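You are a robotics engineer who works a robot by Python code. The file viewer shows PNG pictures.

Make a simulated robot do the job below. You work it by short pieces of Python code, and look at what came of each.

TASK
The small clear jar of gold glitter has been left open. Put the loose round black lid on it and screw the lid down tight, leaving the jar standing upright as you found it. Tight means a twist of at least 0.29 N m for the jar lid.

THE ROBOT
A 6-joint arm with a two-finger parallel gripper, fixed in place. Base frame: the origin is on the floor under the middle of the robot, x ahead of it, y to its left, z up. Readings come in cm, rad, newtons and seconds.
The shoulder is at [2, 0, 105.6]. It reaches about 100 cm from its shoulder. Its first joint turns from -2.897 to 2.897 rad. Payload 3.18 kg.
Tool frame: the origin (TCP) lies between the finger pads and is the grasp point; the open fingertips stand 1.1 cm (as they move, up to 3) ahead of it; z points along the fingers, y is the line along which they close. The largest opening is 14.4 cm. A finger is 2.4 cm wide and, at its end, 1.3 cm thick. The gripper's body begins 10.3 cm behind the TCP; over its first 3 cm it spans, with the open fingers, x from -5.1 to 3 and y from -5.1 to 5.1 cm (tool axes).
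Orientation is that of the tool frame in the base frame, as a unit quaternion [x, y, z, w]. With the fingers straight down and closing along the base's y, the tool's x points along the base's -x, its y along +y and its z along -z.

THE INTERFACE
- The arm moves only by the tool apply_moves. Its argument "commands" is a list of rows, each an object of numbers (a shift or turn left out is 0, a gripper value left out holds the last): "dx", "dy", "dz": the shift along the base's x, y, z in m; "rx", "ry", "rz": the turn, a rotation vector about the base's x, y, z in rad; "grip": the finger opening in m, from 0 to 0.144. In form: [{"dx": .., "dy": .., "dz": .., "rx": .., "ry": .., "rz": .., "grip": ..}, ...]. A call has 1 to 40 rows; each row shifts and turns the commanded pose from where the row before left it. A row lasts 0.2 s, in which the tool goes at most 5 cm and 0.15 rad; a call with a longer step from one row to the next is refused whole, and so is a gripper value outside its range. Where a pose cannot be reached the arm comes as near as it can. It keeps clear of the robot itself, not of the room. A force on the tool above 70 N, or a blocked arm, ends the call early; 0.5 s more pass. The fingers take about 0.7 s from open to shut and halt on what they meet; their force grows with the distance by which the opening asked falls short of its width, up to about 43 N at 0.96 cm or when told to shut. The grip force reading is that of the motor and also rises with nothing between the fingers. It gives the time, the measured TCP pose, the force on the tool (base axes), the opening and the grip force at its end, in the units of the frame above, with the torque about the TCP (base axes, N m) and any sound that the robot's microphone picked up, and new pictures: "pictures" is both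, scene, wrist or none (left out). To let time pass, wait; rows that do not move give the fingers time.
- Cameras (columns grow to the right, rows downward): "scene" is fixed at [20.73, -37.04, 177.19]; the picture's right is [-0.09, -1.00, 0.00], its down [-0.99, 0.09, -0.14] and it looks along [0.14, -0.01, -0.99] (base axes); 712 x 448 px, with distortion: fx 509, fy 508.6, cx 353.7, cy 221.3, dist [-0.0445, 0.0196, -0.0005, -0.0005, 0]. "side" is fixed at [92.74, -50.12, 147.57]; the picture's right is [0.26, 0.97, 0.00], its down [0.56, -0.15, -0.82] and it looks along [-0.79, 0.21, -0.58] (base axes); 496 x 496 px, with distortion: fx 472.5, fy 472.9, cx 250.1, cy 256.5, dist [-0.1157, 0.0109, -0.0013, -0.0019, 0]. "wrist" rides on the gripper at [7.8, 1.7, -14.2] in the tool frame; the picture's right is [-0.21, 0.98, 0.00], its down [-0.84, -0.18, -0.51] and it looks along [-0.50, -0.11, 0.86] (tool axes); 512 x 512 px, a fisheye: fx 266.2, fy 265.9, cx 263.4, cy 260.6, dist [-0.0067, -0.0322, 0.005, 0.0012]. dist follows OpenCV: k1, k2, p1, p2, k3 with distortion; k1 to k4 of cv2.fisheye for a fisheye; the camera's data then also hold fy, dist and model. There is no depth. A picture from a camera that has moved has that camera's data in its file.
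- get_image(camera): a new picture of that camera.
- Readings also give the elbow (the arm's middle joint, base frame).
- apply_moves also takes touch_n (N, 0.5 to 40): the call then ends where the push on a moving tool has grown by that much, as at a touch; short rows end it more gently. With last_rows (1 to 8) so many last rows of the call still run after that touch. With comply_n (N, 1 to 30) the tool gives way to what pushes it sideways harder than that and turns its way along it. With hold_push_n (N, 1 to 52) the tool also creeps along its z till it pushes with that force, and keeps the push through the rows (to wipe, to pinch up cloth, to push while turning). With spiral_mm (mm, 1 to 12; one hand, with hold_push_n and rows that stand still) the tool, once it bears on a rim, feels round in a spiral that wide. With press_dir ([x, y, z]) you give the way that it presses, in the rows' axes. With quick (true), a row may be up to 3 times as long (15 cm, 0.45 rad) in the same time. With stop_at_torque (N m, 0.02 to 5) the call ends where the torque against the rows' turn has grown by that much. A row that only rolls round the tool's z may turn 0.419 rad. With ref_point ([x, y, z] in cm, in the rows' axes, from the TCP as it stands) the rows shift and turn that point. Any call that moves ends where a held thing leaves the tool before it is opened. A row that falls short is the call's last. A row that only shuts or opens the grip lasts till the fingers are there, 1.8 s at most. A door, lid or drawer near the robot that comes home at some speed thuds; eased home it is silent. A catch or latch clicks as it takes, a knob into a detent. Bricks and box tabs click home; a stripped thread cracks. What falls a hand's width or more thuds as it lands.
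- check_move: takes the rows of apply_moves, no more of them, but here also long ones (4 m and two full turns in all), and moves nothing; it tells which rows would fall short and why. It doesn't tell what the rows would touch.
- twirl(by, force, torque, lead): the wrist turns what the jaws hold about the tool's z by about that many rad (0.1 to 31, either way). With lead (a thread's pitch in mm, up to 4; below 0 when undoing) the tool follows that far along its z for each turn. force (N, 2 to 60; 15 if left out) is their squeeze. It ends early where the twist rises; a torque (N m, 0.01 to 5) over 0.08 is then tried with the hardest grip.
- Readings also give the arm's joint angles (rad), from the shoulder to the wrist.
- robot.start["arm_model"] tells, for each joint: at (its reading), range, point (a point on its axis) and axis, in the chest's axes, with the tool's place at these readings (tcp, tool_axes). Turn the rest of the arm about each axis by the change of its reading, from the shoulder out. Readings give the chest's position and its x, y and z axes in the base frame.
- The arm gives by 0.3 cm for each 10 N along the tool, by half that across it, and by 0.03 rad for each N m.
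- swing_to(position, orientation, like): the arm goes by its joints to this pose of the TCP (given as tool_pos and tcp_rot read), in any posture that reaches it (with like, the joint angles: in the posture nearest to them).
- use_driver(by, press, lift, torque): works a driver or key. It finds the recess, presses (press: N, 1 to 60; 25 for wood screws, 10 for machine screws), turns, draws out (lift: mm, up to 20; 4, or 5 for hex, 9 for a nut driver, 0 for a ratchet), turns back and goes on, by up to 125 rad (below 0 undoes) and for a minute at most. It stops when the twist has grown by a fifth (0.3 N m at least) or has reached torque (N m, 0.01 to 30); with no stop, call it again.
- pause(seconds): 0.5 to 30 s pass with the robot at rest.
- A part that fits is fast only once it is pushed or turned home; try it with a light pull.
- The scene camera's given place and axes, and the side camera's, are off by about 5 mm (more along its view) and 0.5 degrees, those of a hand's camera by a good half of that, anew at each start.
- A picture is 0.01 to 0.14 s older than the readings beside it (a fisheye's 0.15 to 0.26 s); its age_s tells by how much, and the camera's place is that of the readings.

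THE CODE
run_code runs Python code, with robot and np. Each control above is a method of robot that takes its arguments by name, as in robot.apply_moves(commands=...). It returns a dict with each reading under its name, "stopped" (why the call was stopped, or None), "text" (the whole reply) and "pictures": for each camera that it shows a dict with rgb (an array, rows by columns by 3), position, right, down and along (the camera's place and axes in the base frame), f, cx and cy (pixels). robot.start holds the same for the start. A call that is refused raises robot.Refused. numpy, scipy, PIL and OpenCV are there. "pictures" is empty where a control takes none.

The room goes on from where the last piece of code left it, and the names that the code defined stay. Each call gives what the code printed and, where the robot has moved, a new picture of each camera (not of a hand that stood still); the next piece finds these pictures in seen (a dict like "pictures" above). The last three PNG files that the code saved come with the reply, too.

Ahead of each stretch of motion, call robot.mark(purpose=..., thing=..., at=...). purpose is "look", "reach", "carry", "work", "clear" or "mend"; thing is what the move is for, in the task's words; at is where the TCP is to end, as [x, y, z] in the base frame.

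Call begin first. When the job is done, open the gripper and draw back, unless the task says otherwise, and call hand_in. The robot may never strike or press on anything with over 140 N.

Request:
begin()

```text
The code runs in /workdir/runs/start0.
time: 0.0
tool_pos: [43.43, -5.79, 95.77]
tcp_rot: [0.001, 1.0, -0.001, 0.0]
wrist_force: [0.6, -0.2, 0.2]
torque: [0.01, 0.02, 0.0]
grip_width: 14.37
grip_force: 0.0
joint angles: [0.14, 0.281, 0.0, 2.039, 0.0, 0.822, -0.14]
elbow: [16.65, -1.95, 142.67]
chest position: [0.01, 0.0, 105.55]
chest axes: [[1.0, 0.0, 0.0], [0.0, 1.0, 0.0], [0.0, 0.0, 1.0]]
at 0 s; pictures: scene, wrist, side
```

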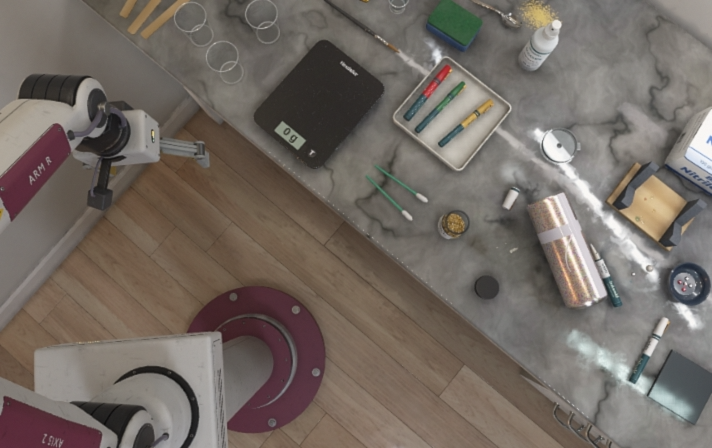

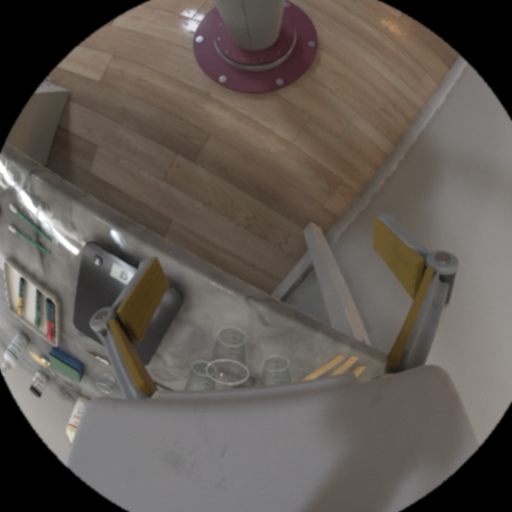

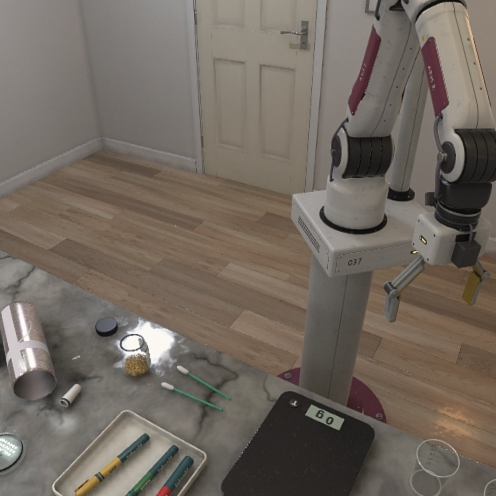

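```python
import cv2, json
from PIL import Image
S=robot.start
for k,v in S.items():
    if k!='pictures': print(k, v)
for c,p in S['pictures'].items():
    print(c,{k:v for k,v in p.items() if k!='rgb'})
def crop(p,x0,y0,x1,y1,s,name):
    im=p['rgb'][y0:y1,x0:x1]
    im=cv2.resize(np.ascontiguousarray(im),None,fx=s,fy=s,interpolation=cv2.INTER_CUBIC)
    Image.fromarray(im).save(name)
crop(S['pictures']['scene'],420,195,520,310,8,'a.png')
crop(S['pictures']['side'],80,300,180,390,9,'b.png')
```

```text
stopped None
text time: 0.0
tool_pos: [43.43, -5.79, 95.77]
tcp_rot: [0.001, 1.0, -0.001, 0.0]
wrist_force: [0.6, -0.2, 0.2]
torque: [0.01, 0.02, 0.0]
grip_width: 14.37
grip_force: 0.0
joint angles: [0.14, 0.281, 0.0, 2.039, 0.0, 0.822, -0.14]
elbow: [16.65, -1.95, 142.67]
chest position: [0.01, 0.0, 105.55]
chest axes: [[1.0, 0.0, 0.0], [0.0, 1.0, 0.0], [0.0, 0.0, 1.0]]
time 0.0
tool_pos [43.43, -5.79, 95.77]
tcp_rot [0.001, 1.0, -0.001, 0.0]
wrist_force [0.6, -0.2, 0.2]
torque [0.01, 0.02, 0.0]
grip_width 14.37
grip_force 0.0
joint angles [0.14, 0.281, 0.0, 2.039, 0.0, 0.822, -0.14]
elbow [16.65, -1.95, 142.67]
chest position [0.01, 0.0, 105.55]
chest axes [[1.0, 0.0, 0.0], [0.0, 1.0, 0.0], [0.0, 0.0, 1.0]]
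arm_model {'at': [0.13875, 0.28152, 0.0, 2.0382, 0.00017, 0.82153, -0.13893], 'range': [[-2.86234, 2.86234], [-1.46608, 2.05949], [0.0, 0.0], [0.03491, 2.56563], [-2.86234, 2.86234], [-2.00713, 0.95993], [-3.00197, 3.00197]], 'point': [[2.0, 0.0, -16.84], [2.0, 0.0, 0.0], [5.25, -0.45, 11.34], [16.47, -2.02, 36.73], [26.86, -3.47, 32.21], [43.46, -5.79, 16.62], [43.46, -5.79, 9.62]], 'axis': [[0.0, 0.0, -1.0], [0.1383, 0.9904, 0.0], [0.0, 0.0, 0.0], [0.1383, 0.9904, 0.0], [0.7254, -0.1013, -0.6809], [0.1384, 0.9904, 0.0001], [0.0004, 0.0001, -1.0]], 'slides': [False, False, False, False, False, False, False], 'tcp': [43.47, -5.79, -9.98], 'tool_axes': [[-1.0, 0.0, -0.0004], [0.0, 1.0, 0.0001], [0.0004, 0.0001, -1.0]]}
scene {'position': array([ 20.73, -37.04, 177.19]), 'right': array([-0.0891, -0.996 ,  0.    ]), 'down': array([-0.9862,  0.0883, -0.1398]), 'along': array([ 0.1392, -0.0125, -0.9902]), 'f': 509.0, 'cx': 353.7, 'cy': 221.3, 'fy': 508.6, 'dist': array([-0.0445,  0.0196, -0.0005, -0.0005,  0.    ]), 'model': 'radial', 'age_s': 0.079}
wrist {'position': array([ 35.69,  -4.02, 109.67]), 'right': array([ 2.088e-01,  9.780e-01, -3.000e-04]), 'down': array([ 0.8423, -0.1796,  0.5082]), 'along': array([ 0.497 , -0.1063, -0.8613]), 'f': 266.2, 'cx': 263.4, 'cy': 260.6, 'fy': 265.9, 'dist': array([-0.0067, -0.0322,  0.005 ,  0.0012]), 'model': 'fisheye', 'age_s': 0.207}
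side {'position': array([ 92.74, -50.12, 147.57]), 'right': array([0.2604, 0.9655, 0.    ]), 'down': array([ 0.5582, -0.1505, -0.8159]), 'along': array([-0.7878,  0.2124, -0.5781]), 'f': 472.5, 'cx': 250.1, 'cy': 256.5, 'fy': 472.9, 'dist': array([-0.1157,  0.0109, -0.0013, -0.0019,  0.    ]), 'model': 'radial', 'age_s': 0.032}
at 0 s; pictures: a.png, b.png
```

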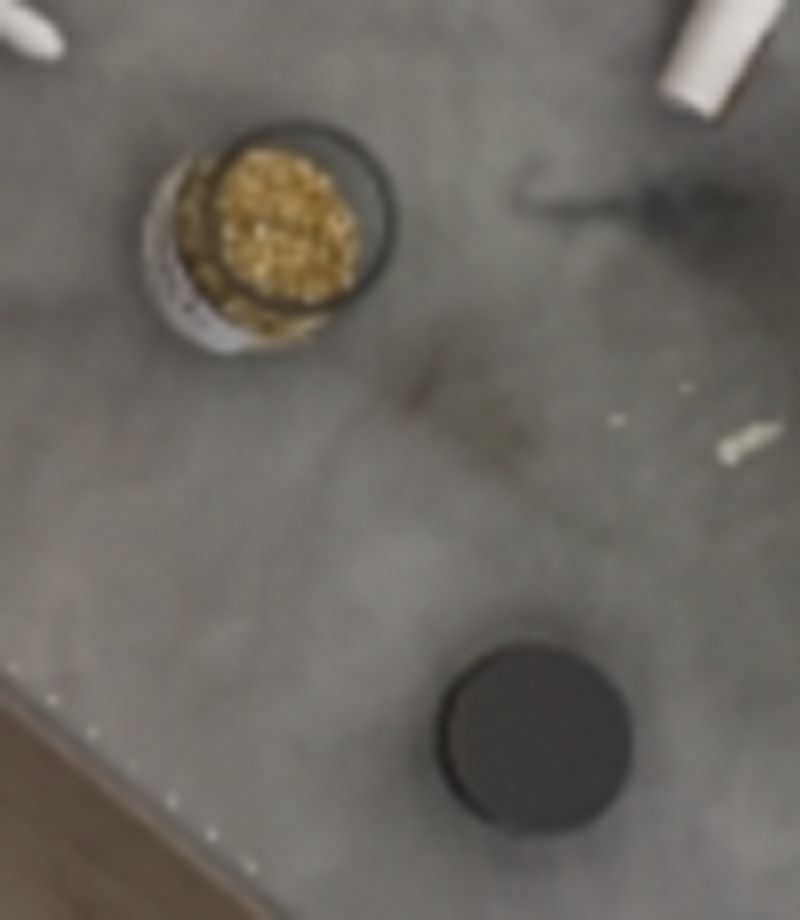

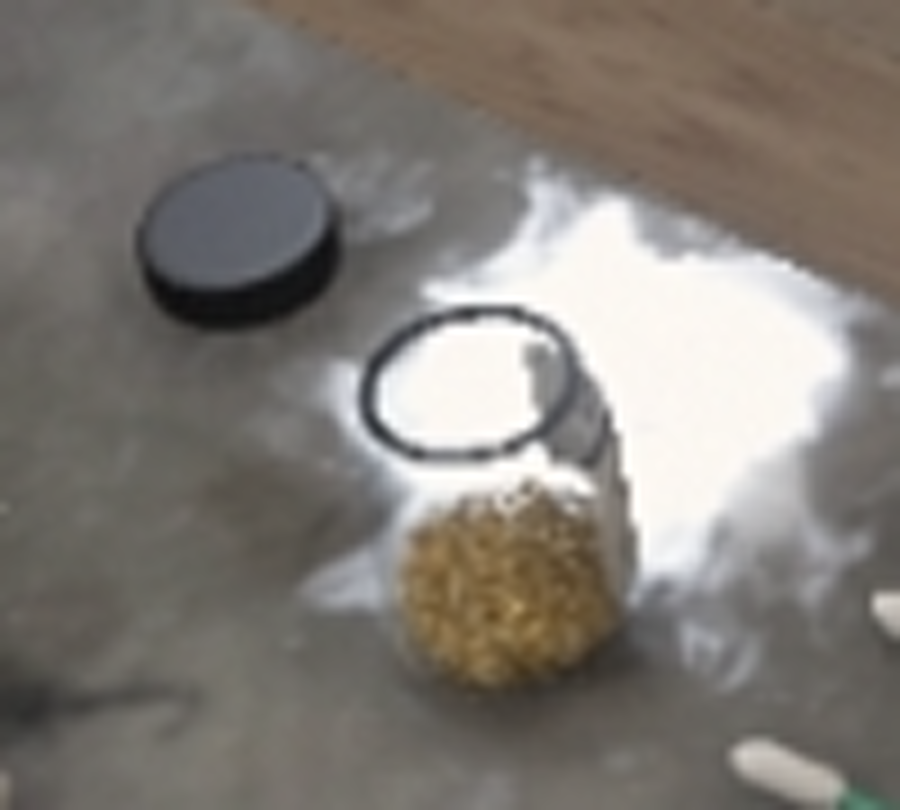

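```python
from scipy.spatial.transform import Rotation as Rot
from scipy.optimize import least_squares
def K_(p): return np.array([[p['f'],0,p['cx']],[0,p['fy'],p['cy']],[0,0,1.]])
def Rc(p): return np.array([p['right'],p['down'],p['along']])
def ray(p,u,v):
    pt=np.array([[[u,v]]],float)
    if p['model']=='fisheye': n=cv2.fisheye.undistortPoints(pt,K_(p),np.array(p['dist']))[0,0]
    else: n=cv2.undistortPoints(pt,K_(p),np.array(p['dist']))[0,0]
    d=Rc(p).T@np.array([n[0],n[1],1]); return d/np.linalg.norm(d)
def proj(p,P):
    P=np.atleast_2d(np.array(P,float)); X=(P-p['position'])@Rc(p).T
    if p['model']=='fisheye': uv=cv2.fisheye.projectPoints(X[None],np.zeros(3),np.zeros(3),K_(p),np.array(p['dist']))[0]
    else: uv=cv2.projectPoints(X,np.zeros(3),np.zeros(3),K_(p),np.array(p['dist']))[0]
    return uv.reshape(-1,2)
def tri(obs):
    A=np.zeros((3,3));b=np.zeros(3)
    for p,(u,v) in obs:
        d=ray(p,u,v);M=np.eye(3)-np.outer(d,d);A+=M;b+=M@p['position']
    X=np.linalg.solve(A,b)
    return X,[np.linalg.norm(np.cross(X-p['position'],ray(p,*uv))) for p,uv in obs]
def atz(p,u,v,z):
    d=ray(p,u,v);return p['position']+d*(z-p['position'][2])/d[2]
def avg(cam,n=6):
    ims=[]
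    for i in range(n):
        r=robot.get_image(camera=cam); p=r['pictures'][cam]; ims.append(p['rgb'].astype(float))
    p=dict(p);p['rgb']=np.clip(np.mean(ims,0)+.5,0,255).astype(np.uint8);return p
sc=avg('scene',4);sd=avg('side',4)
def uc(x0,y0,s,x,y): return (x0+(x+.5)/s-.5,y0+(y+.5)/s-.5)
print('lid',tri([(sc,uc(420,195,8,541,737)),(sd,uc(80,300,9,237,222))]))
print('rim',tri([(sc,uc(420,195,8,301,215)),(sd,uc(80,300,9,470,385))]))
print('chip',tri([(sc,uc(420,195,8,748,443)),(sd,(76,357))]))
print('swab',tri([(sc,uc(420,195,8,55,48)),(sd,uc(80,300,9,740,755))]))
print('vein',tri([(sc,uc(420,195,8,520,200)),(sd,uc(80,300,9,190,695))]))
crop(sc,330,100,712,400,3,'a.png')
crop(sd,0,250,300,496,4,'b.png')
```

```text
lid (array([ 19.71833802, -60.82039866,  83.20724351]), [np.float64(0.7514979226596239), np.float64(0.7514979226596207)])
rim (array([ 31.6030122 , -55.62306493,  88.54090665]), [np.float64(0.6893080803010857), np.float64(0.6893080803010838)])
chip (array([ 26.05031036, -66.83140305,  81.96295192]), [np.float64(0.7838561457663006), np.float64(0.7838561457662963)])
swab (array([ 36.83960446, -51.65277802,  82.49456252]), [np.float64(0.6407284200788675), np.float64(0.6407284200788465)])
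vein (array([ 32.26048985, -62.23054338,  82.09507126]), [np.float64(0.7008309392778294), np.float64(0.7008309392777942)])
at 0 s; pictures: a.png, b.png
```

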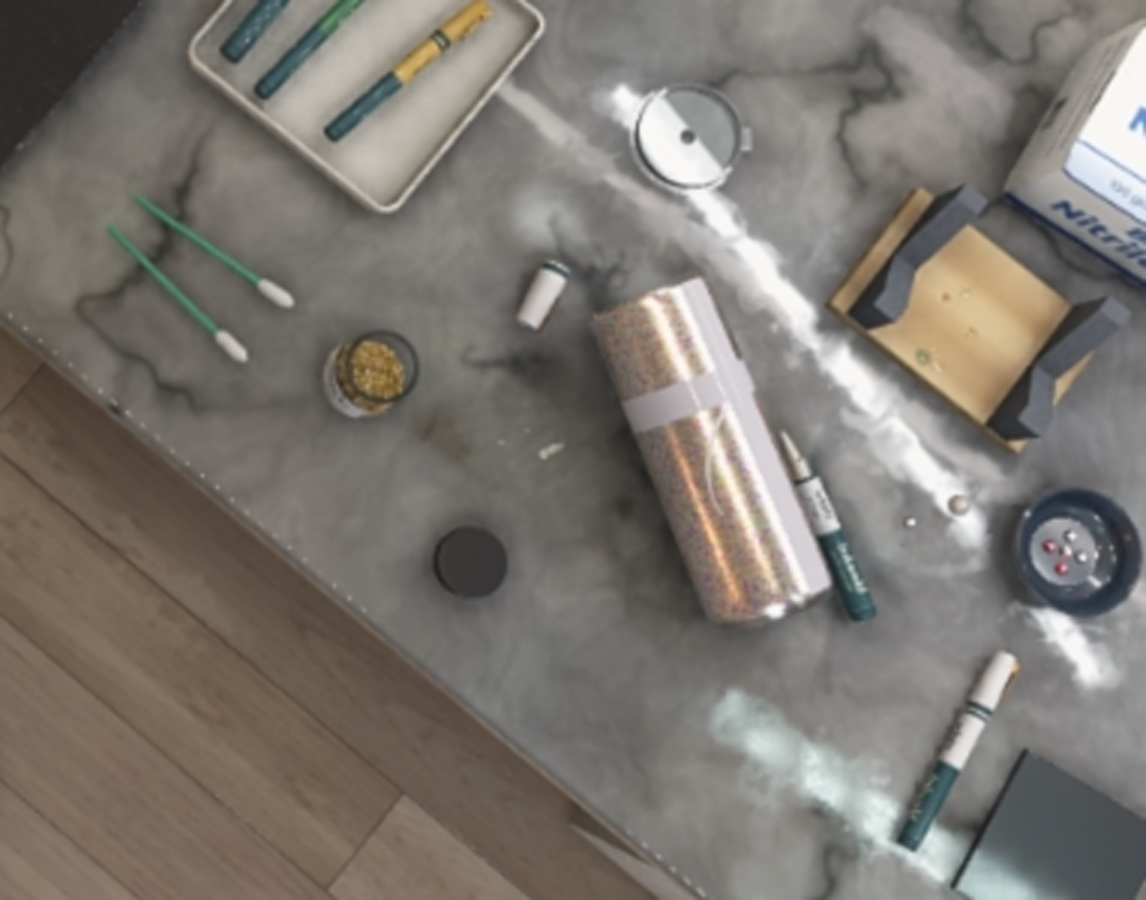

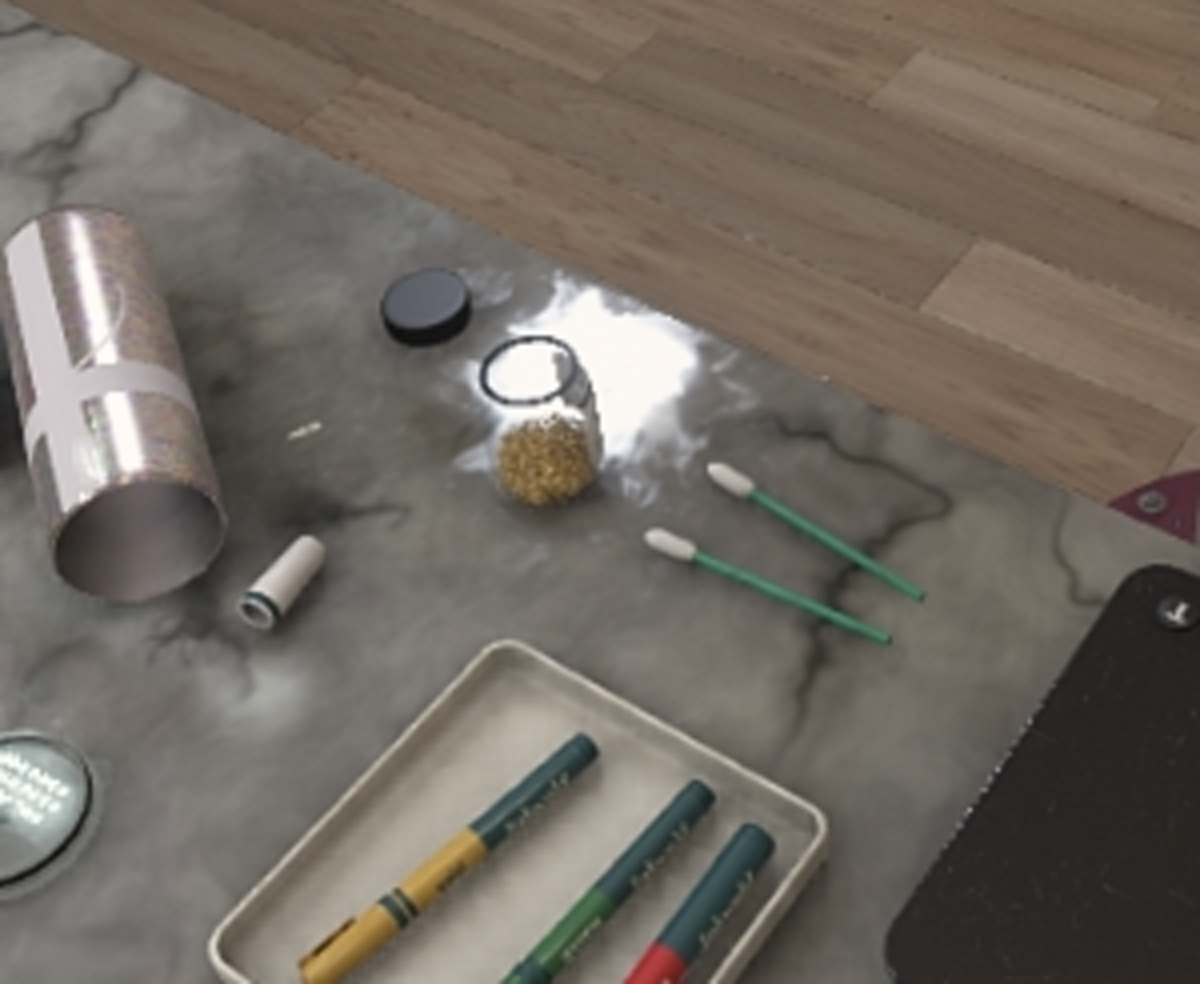

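```python
R0=Rot.from_quat([0,1,0,0])
last=S
def Ryaw(y): return Rot.from_rotvec([0,0,y])*R0
def prof(n):
    w=np.sin(np.pi*(np.arange(n)+.5)/n)**0.6; return w/w.sum()
def rows_to(pos,yaw=None,grip=None,n=None,vmax=4.5,wmax=0.14,frm=None):
    frm=frm or last
    d=(np.array(pos,float)-np.array(frm['tool_pos']))
    rv=np.zeros(3) if yaw is None else (Ryaw(yaw)*Rot.from_quat(frm['tcp_rot']).inv()).as_rotvec()
    n=n or 2
    while prof(n).max()*np.linalg.norm(d)>vmax or prof(n).max()*np.linalg.norm(rv)>wmax: n+=1
    rows=[];c=0
    for w in prof(n):
        c+=w
        r=dict(dx=d[0]*w/100,dy=d[1]*w/100,dz=d[2]*w/100,rx=rv[0]*w,ry=rv[1]*w,rz=rv[2]*w)
        if grip is not None: r['grip']=grip
        rows.append({k:float(v) for k,v in r.items()})
    return rows
def do(rows,**kw):
    global last
    last=robot.apply_moves(commands=rows,**kw); print(last['text']); return last
print(robot.check_move(commands=rows_to([19.7,-60.8,85],1.6))['text'])
W=[avg('wrist',4)]
robot.mark(purpose='reach',thing='black lid',at=[19.7,-60.8,85.2])
do(rows_to([25.2,-48.0,96.0],0.85,0.066))
W.append(avg('wrist',4))
crop(W[-1],0,0,512,512,2,'a.png')
```

```text
every row is in reach
time: 3.3
tool_pos: [25.71, -46.86, 95.87]
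tcp_rot: [-0.401, 0.916, -0.006, 0.002]
wrist_force: [-0.3, -0.5, 0.9]
torque: [0.03, 0.0, -0.03]
grip_width: 6.62
grip_force: 0.1
joint angles: [1.105, 0.501, 0.0, 1.669, 0.002, 0.96, -1.934]
elbow: [11.97, -19.91, 138.22]
out of reach, approached as far as the arm can: row 14 (row 14: joint 5 at its end (1 is at the shoulder); short by 1.2 cm and 0.017 rad)
joints allow a turn about the tool's z of: [4.887, -1.047]
chest position: [0.01, 0.0, 105.55]
chest axes: [[1.0, 0.0, 0.0], [0.0, 1.0, 0.0], [0.0, 0.0, 1.0]]
at 3 s; pictures: scene, wrist, side, a.png
```

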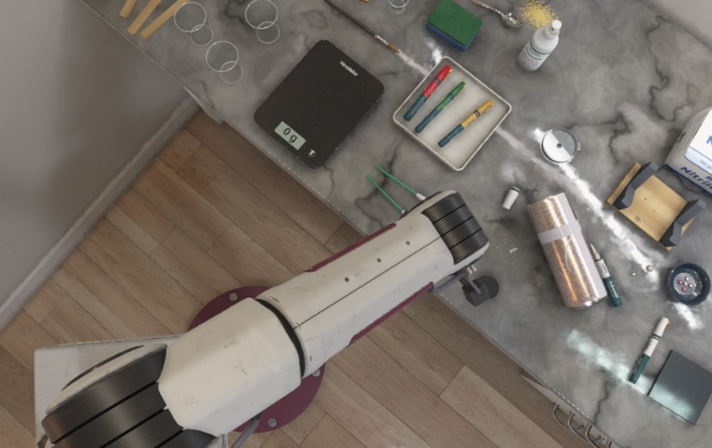

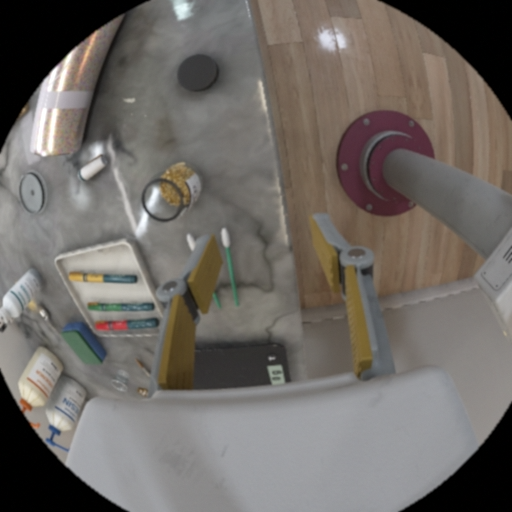

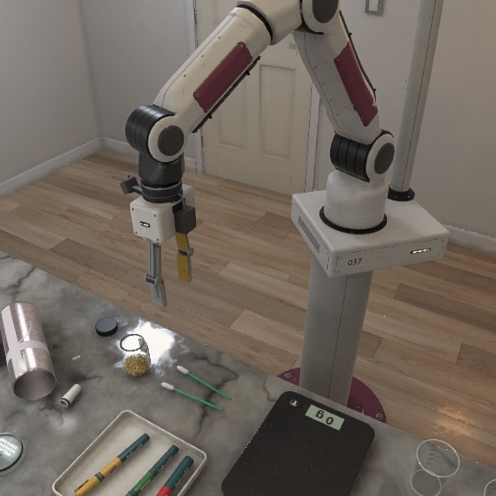

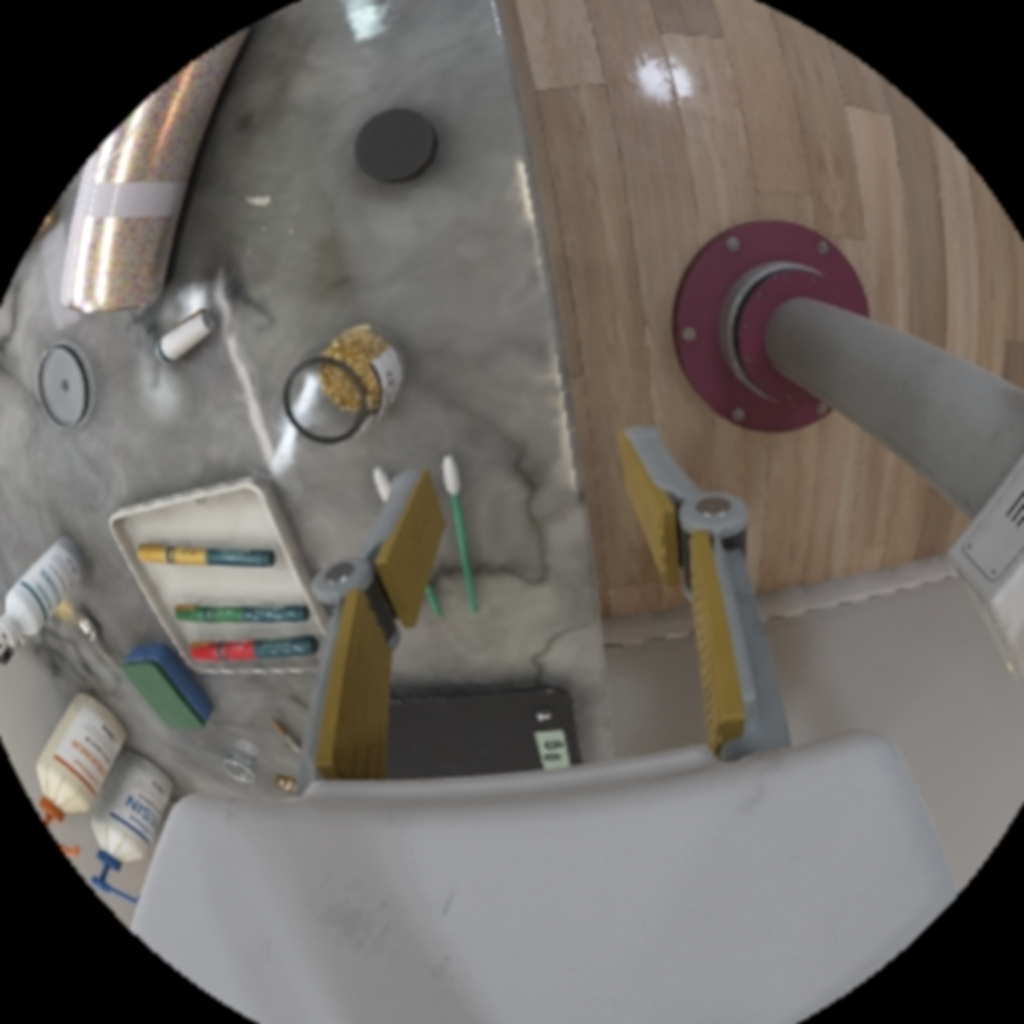

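```python
AM=S['arm_model']
def fk(q):
    T=np.eye(4)
    for i in range(7):
        a=np.array(AM['axis'][i]);p=np.array(AM['point'][i])
        if not a.any(): continue
        R=Rot.from_rotvec(a/np.linalg.norm(a)*(q[i]-AM['at'][i])).as_matrix()
        M=np.eye(4);M[:3,:3]=R;M[:3,3]=p-R@p;T=T@M
    return T[:3,:3]@np.array(AM['tcp'])+T[:3,3]+np.array([0.01,0,105.55]), Rot.from_matrix(T[:3,:3]@np.array(AM['tool_axes']).T)
def ik(pos,R,q0=None):
    q0=np.array(last['joint angles'] if q0 is None else q0)
    def f(q):
        p,r=fk(q);return np.r_[(p-pos)/30,(r*R.inv()).as_rotvec(),q[2]]
    return least_squares(f,q0).x
print(fk(last['joint angles'])[0],last['tool_pos'])
for pos,y in [([19.7,-60.8,85],1.6),([31.6,-55.6,91],1.6),([31.6,-55.6,85.5],1.6),([31.5,-48.3,91],1.6),([31.5,-48.3,92],1.6)]:
    print(pos,ik(np.array(pos),Ryaw(y)).round(3)); print('   ',robot.check_move(commands=rows_to(pos,y))['text'])
w=W[1]
print(atz(w,197,72,83.2),atz(w,162.5,199.5,88.5),atz(w,129,100,82))
crop(w,130,150,215,235,12,'a.png');crop(w,160,40,235,105,12,'b.png');crop(w,150,200,400,330,5,'c.png')
```

```text
[ 25.63560114 -46.89645533  95.79962406] [25.71, -46.86, 95.87]
[19.7, -60.8, 85] [ 1.288  0.899  0.     1.258 -0.     0.984 -2.888]
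    every row is in reach
[31.6, -55.6, 91] [ 1.082  0.818 -0.     1.23  -0.     1.094 -2.682]
    would fall short: row 3, 5, 7 (row 3: joint 5 at its end (1 is at the shoulder); short by 1.0 cm and 0.052 rad; no clear posture reaches the last pose from here; it does with the tool turned by [0.017, -0.262, 0.0] rad about the base axes)
[31.6, -55.6, 85.5] [ 1.082  0.884 -0.     1.274 -0.     0.984 -2.682]
    every row is in reach
[31.5, -48.3, 91] [ 1.023  0.659  0.     1.54  -0.     0.942 -2.623]
    every row is in reach
[31.5, -48.3, 92] [ 1.023  0.647  0.     1.531 -0.     0.964 -2.623]
    every row is in reach
[ 18.52857853 -59.96701874  83.2       ] [ 29.60269017 -55.00466773  88.5       ] [ 24.63233056 -65.77661332  82.        ]
at 3 s; pictures: scene, wrist, side, a.png, b.png, c.png
```

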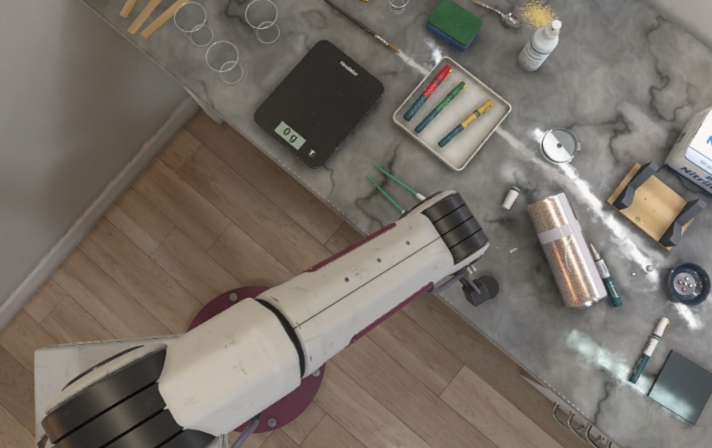

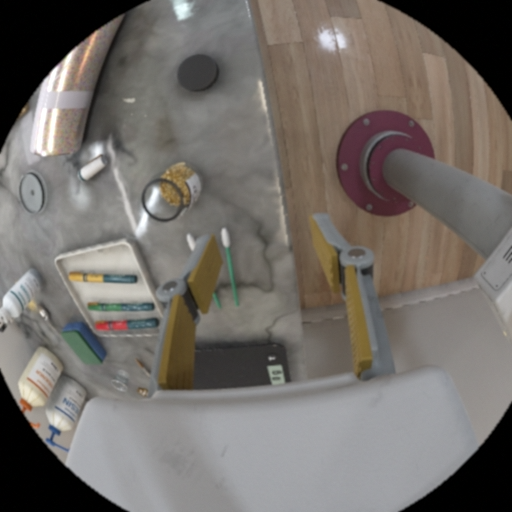

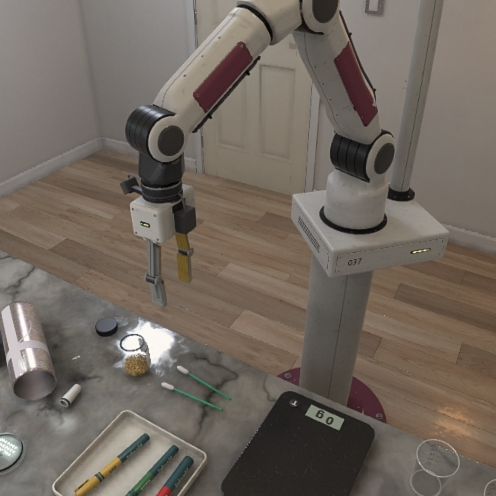

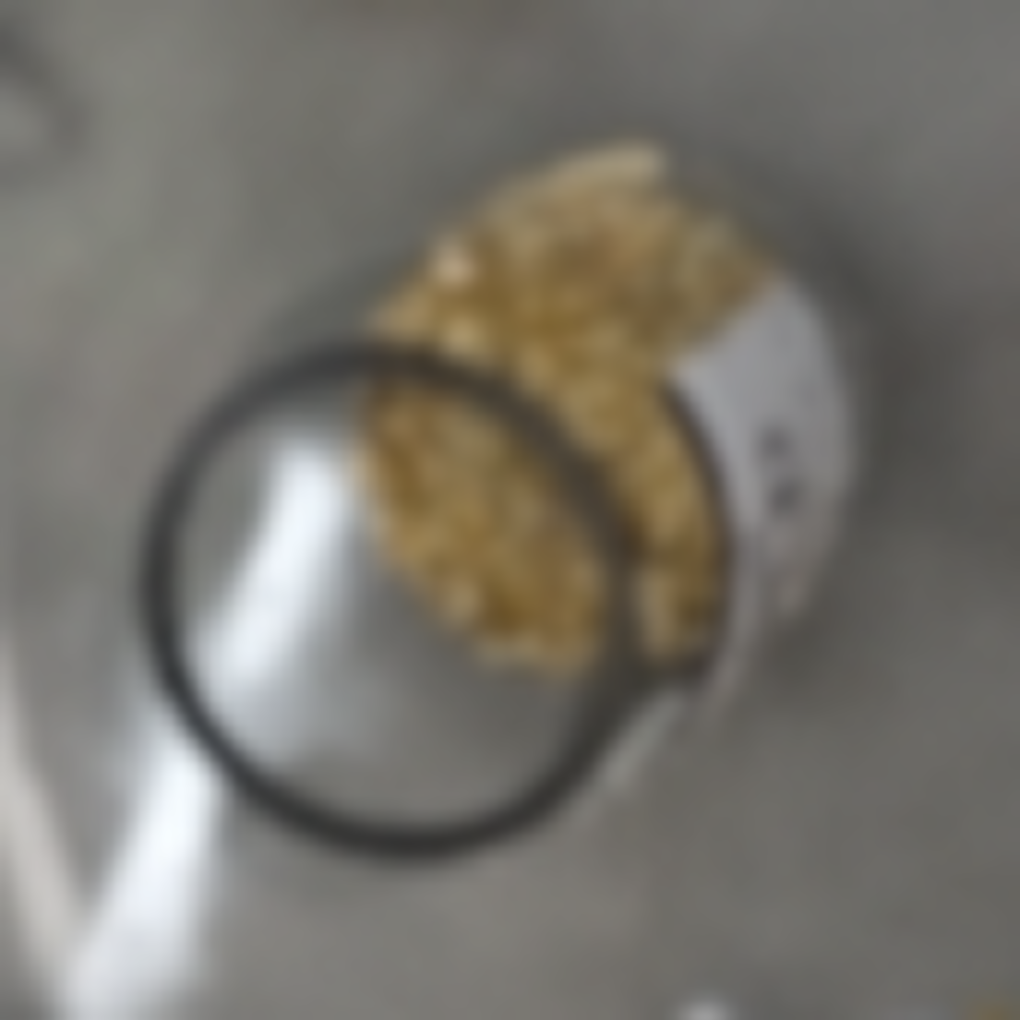

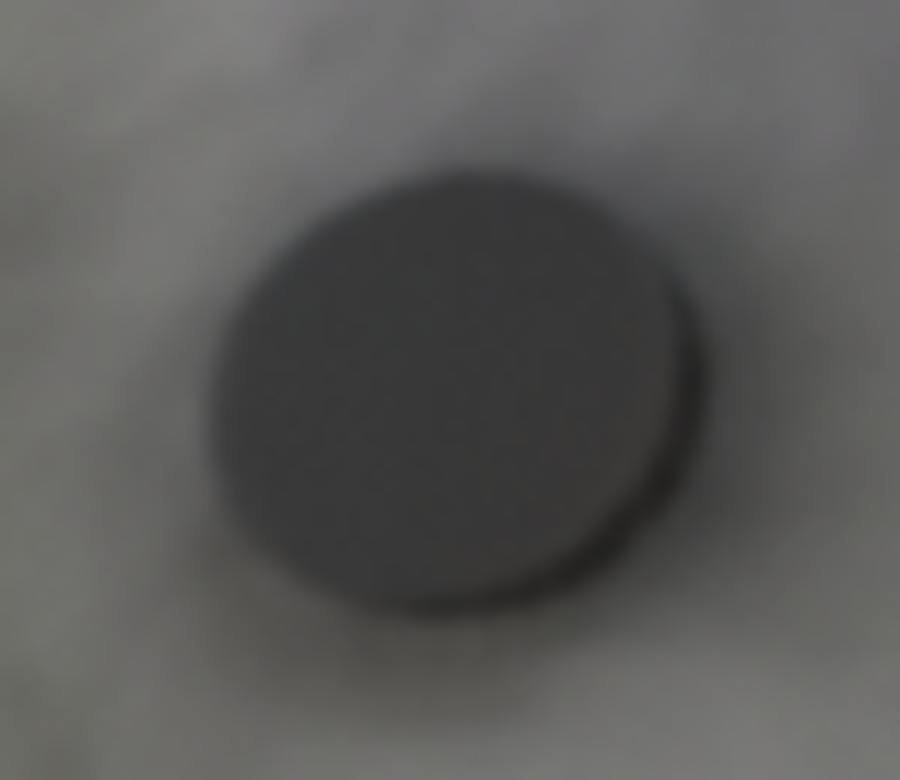

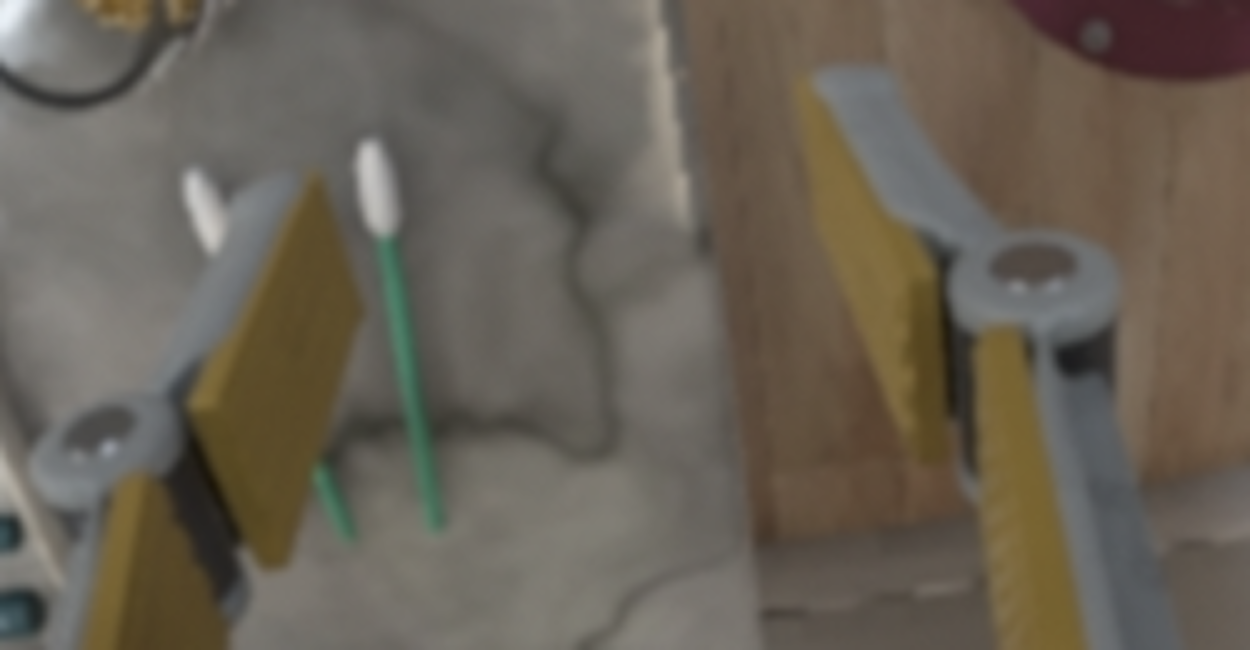

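```python
def rect(p,z,x0,x1,y0,y1,res):
    xs=np.arange(x1,x0,-res);ys=np.arange(y1,y0,-res)
    X,Y=np.meshgrid(xs,ys,indexing='ij')
    uv=proj(p,np.c_[X.ravel(),Y.ravel(),np.full(X.size,z)]).reshape(*X.shape,2).astype(np.float32)
    return cv2.remap(p['rgb'],uv[...,0],uv[...,1],cv2.INTER_CUBIC)
crop(W[0],0,190,190,400,6,'a.png')
crop(W[1],20,220,310,400,5,'b.png')
a=cv2.resize(sc['rgb'][30:180,245:520],None,fx=5,fy=5,interpolation=cv2.INTER_CUBIC)
b=cv2.resize(sd['rgb'][385:496,75:350],None,fx=5,fy=5,interpolation=cv2.INTER_CUBIC)
Image.fromarray(np.vstack([a,b])).save('c.png')
```

```text
at 3 s; pictures: a.png, b.png, c.png
```

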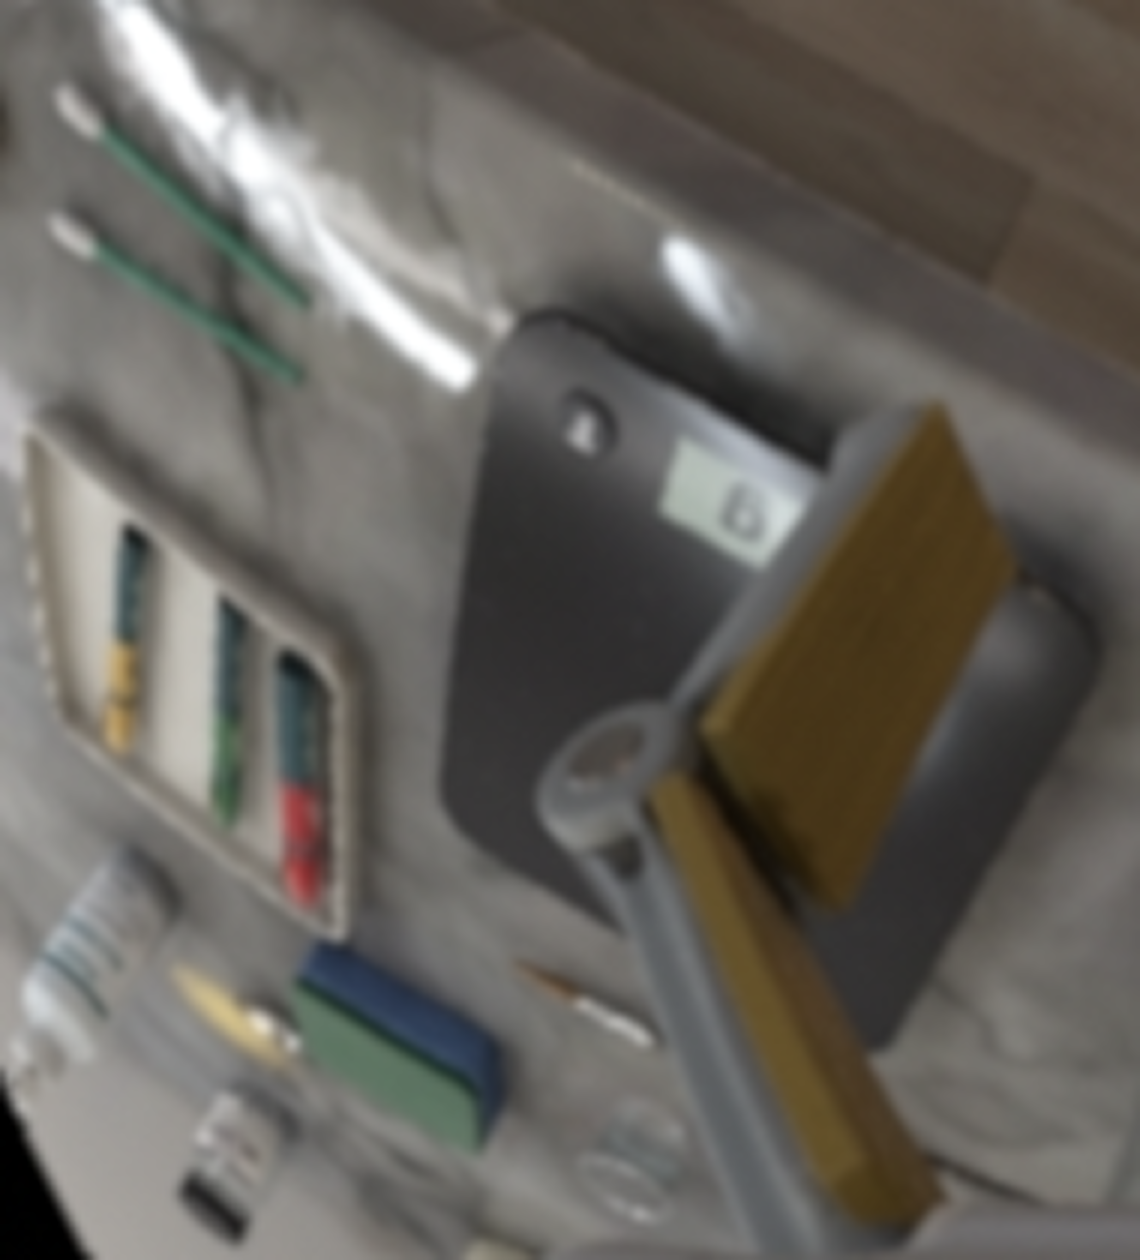

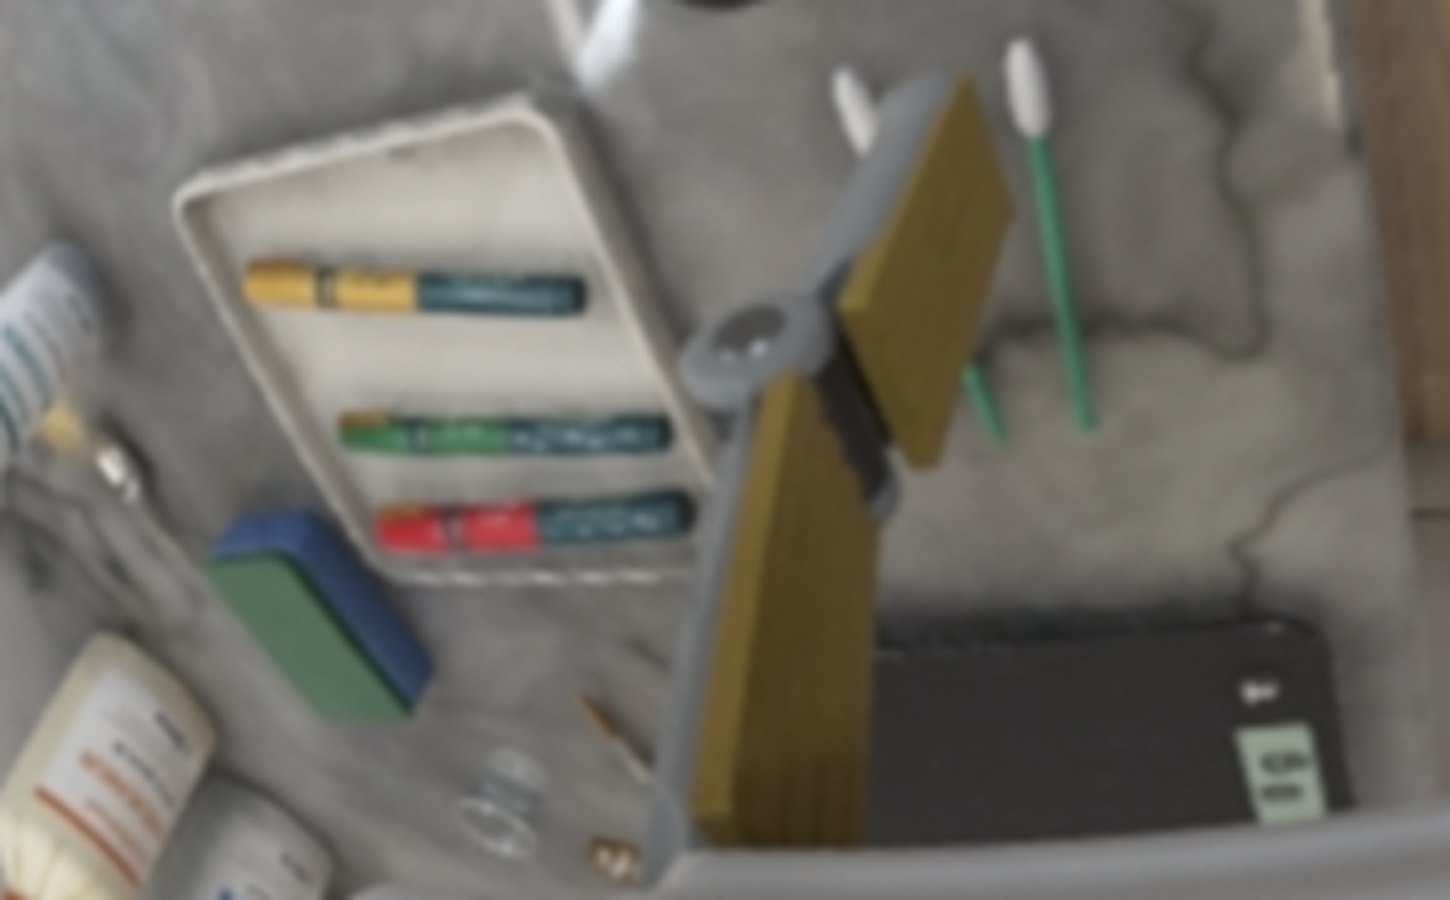

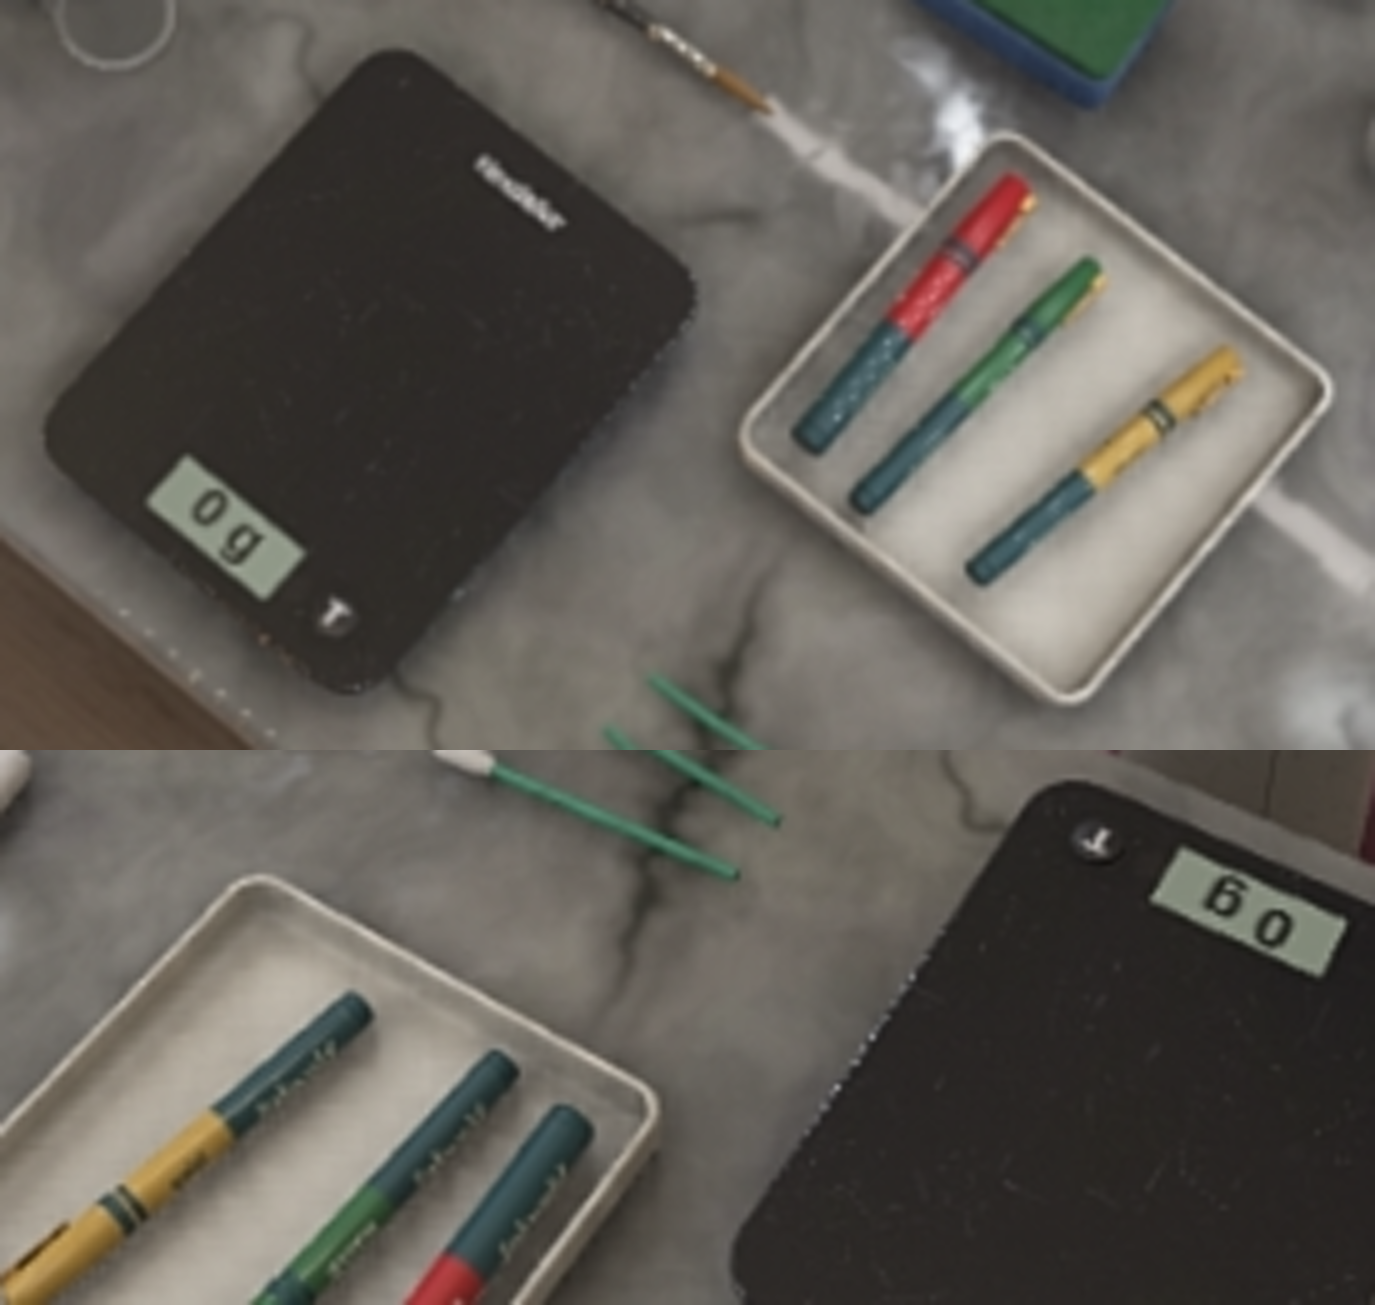

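```python
w0=lambda x,y:uc(0,190,6,x,y); w1=lambda x,y:uc(20,220,5,x,y); c_=lambda x,y:uc(245,30,5,x,y); s_=lambda x,y:uc(75,385,5,x,y-750)
OB={
'lid':{'sc':uc(420,195,8,541,737),'sd':uc(80,300,9,237,222),1:uc(160,40,12,443,385)},
'rim':{'sc':uc(420,195,8,301,215),'sd':uc(80,300,9,470,385),1:uc(130,150,12,391,600)},
'chip':{'sc':uc(420,195,8,748,443),'sd':uc(0,250,4,305,432),1:(129,100)},
'Ahead':{'sc':uc(330,100,3,231,346),'sd':uc(0,250,4,731,479),1:uc(150,200,5,378,187),0:w0(78,112)},
'Bhead':{'sc':uc(330,100,3,275,294),'sd':uc(0,250,4,670,544),0:w0(73,237)},
'Atail':{'sc':c_(606,731),'sd':s_(778,821),1:w1(1087,430),0:w0(308,304)},
'Btail':{'sc':c_(650,679),'sd':s_(737,874),1:w1(999,440),0:w0(302,380)},
'T':{'sc':c_(337,612),'sd':s_(1098,841),1:w1(1258,691),0:w0(584,427)},
'd1':{'sc':c_(307,552),'sd':s_(1149,901),1:w1(1235,730),0:w0(658,512)},
'd2':{'sc':c_(265,603),'sd':s_(1182,846),1:w1(1309,724),0:w0(679,434)},
'yel':{'sc':c_(1090,480),'sd':s_(222,1123),1:w1(417,293),0:w0(126,645)},
'yelb':{'sc':c_(1158,417),'sd':s_(124,1210),1:w1(325,287),0:w0(122,699)},
'red':{'sc':c_(901,329),'sd':s_(458,1266),1:w1(537,523),0:w0(302,789)},
'brush':{'sc':c_(715,73),1:w1(614,735),0:w0(578,996)},
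'compact':{'sc':uc(330,100,3,688,136),1:(32,192.3)},
}
def adj(p,e):
    q=dict(p);R=Rc(p)
    q['position']=p['position']+R.T@e[:3]
    R2=Rot.from_rotvec(e[3:]).as_matrix()@R
    q['right'],q['down'],q['along']=R2;return q
# camera in the tool frame
Rt=Rot.from_quat(last['tcp_rot']).as_matrix()
CT=dict(W[1]);CT['position']=Rt.T@(W[1]['position']-np.array(last['tool_pos']))
for k in('right','down','along'):CT[k]=Rt.T@W[1][k]
print({k:CT[k] for k in('position','right','down','along')})
FING=[((1,-3.31),uc(150,200,5,320,170)),((-1,-3.31),uc(150,200,5,366,312)),((1,3.31),uc(150,200,5,795,76)),((-1,3.31),uc(150,200,5,817,232))]
def BA(verbose=True):
    names=list(OB)
    def cams(x):
        C={'sc':adj(sc,x[0:6]),'sd':adj(sd,x[6:12])}
        for i,w in enumerate(W):C[i]=adj(w,x[12:18])
        return C
    C=cams(np.zeros(18))
    x0=np.r_[np.zeros(18),1.15,2.8,np.concatenate([tri([(C[c],uv) for c,uv in OB[n].items()])[0] for n in names])]
    sg=np.r_[[.5,.5,.8,.009,.009,.009]*2,.25,.25,.35,.005,.005,.005]
    def f(x):
        C=cams(x);r=[x[:18]/sg,[(x[18]-1.15)/.1,(x[19]-2.8)/.15]]
        ct=adj(CT,x[12:18])
        for (sx,y),uv in FING:r.append((proj(ct,[sx*x[18],y,x[19]])[0]-uv)/.8)
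        for i,n in enumerate(names):
            for c,uv in OB[n].items():r.append((proj(C[c],x[20+3*i:23+3*i])[0]-uv)/.5)
        return np.concatenate(r)
    s=least_squares(f,x0,loss='soft_l1',f_scale=2);x=s.x
    sd_=np.sqrt(np.diag(np.linalg.inv(s.jac.T@s.jac)))
    P={n:x[20+3*i:23+3*i] for i,n in enumerate(names)}
    if verbose:
        print('cost',s.cost,len(s.fun)-len(x));print(x[:18].reshape(3,6).round(3),x[18:20],sd_[12:20].round(3),s.fun[20:28].round(1))
        for i,n in enumerate(names):print(n,P[n].round(2),sd_[20+3*i:23+3*i].round(2),[round(float(np.linalg.norm(proj(cams(x)[c],P[n])[0]-uv)),1) for c,uv in OB[n].items()])
    return x,cams(x),P
X,C,P=BA()
```

```text
{'position': array([  7.7408119 ,   1.67373978, -14.07332321]), 'right': array([-0.20528744,  0.97871588, -0.00136498]), 'down': array([-0.84482235, -0.17788196, -0.5046695 ]), 'along': array([-0.49417365, -0.10243306,  0.86329208])}
cost 27.520286261940814 69
[[-0.263  0.337  0.863  0.011  0.006 -0.   ]
 [-0.513  0.224 -0.127  0.002  0.     0.001]
 [-0.095 -0.077  0.06  -0.005  0.     0.001]] [1.18390122 2.73142648] [0.067 0.099 0.167 0.004 0.003 0.002 0.031 0.139] [ 0.2 -0.3  0.2  0.2 -0.2  0.3 -0.3 -0.3]
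lid [ 18.42 -60.86  81.33] [0.09 0.11 0.32] [0.3, 0.1, 0.2]
rim [ 30.43 -55.55  86.69] [0.08 0.07 0.23] [0.5, 0.5, 0.5]
chip [ 24.94 -67.03  79.93] [0.09 0.12 0.3 ] [0.4, 0.1, 0.2]
Ahead [ 33.25 -47.51  80.43] [0.09 0.08 0.22] [0.3, 0.2, 0.1, 0.4]
Bhead [ 36.39 -50.68  80.44] [0.1  0.1  0.24] [0.4, 0.3, 0.1]
Atail [ 41.72 -40.41  80.08] [0.09 0.1  0.21] [0.4, 0.3, 0.6, 0.4]
Btail [ 43.63 -42.29  80.12] [0.09 0.09 0.21] [0.5, 0.2, 0.5, 0.4]
T [ 46.73 -30.52  81.83] [0.08 0.1  0.2 ] [0.5, 0.1, 0.4, 0.7]
d1 [ 49.32 -29.63  81.63] [0.08 0.1  0.2 ] [0.2, 0.2, 0.3, 0.4]
d2 [ 47.49 -27.83  81.64] [0.08 0.1  0.2 ] [0.2, 0.6, 0.0, 0.4]
yel [ 49.67 -59.91  81.22] [0.1  0.09 0.24] [0.4, 0.4, 0.3, 1.0]
yelb [ 51.92 -63.    81.19] [0.11 0.09 0.25] [0.4, 0.5, 1.1, 0.6]
red [ 56.27 -53.35  81.44] [0.11 0.09 0.24] [0.2, 0.6, 0.7, 1.9]
brush [ 67.8  -47.25  80.52] [0.14 0.11 0.27] [0.6, 0.3, 0.5]
compact [ 44.34 -78.42  80.54] [0.19 0.19 0.36] [0.2, 0.2]
at 3 s; pictures: none, as the robot has not moved
```

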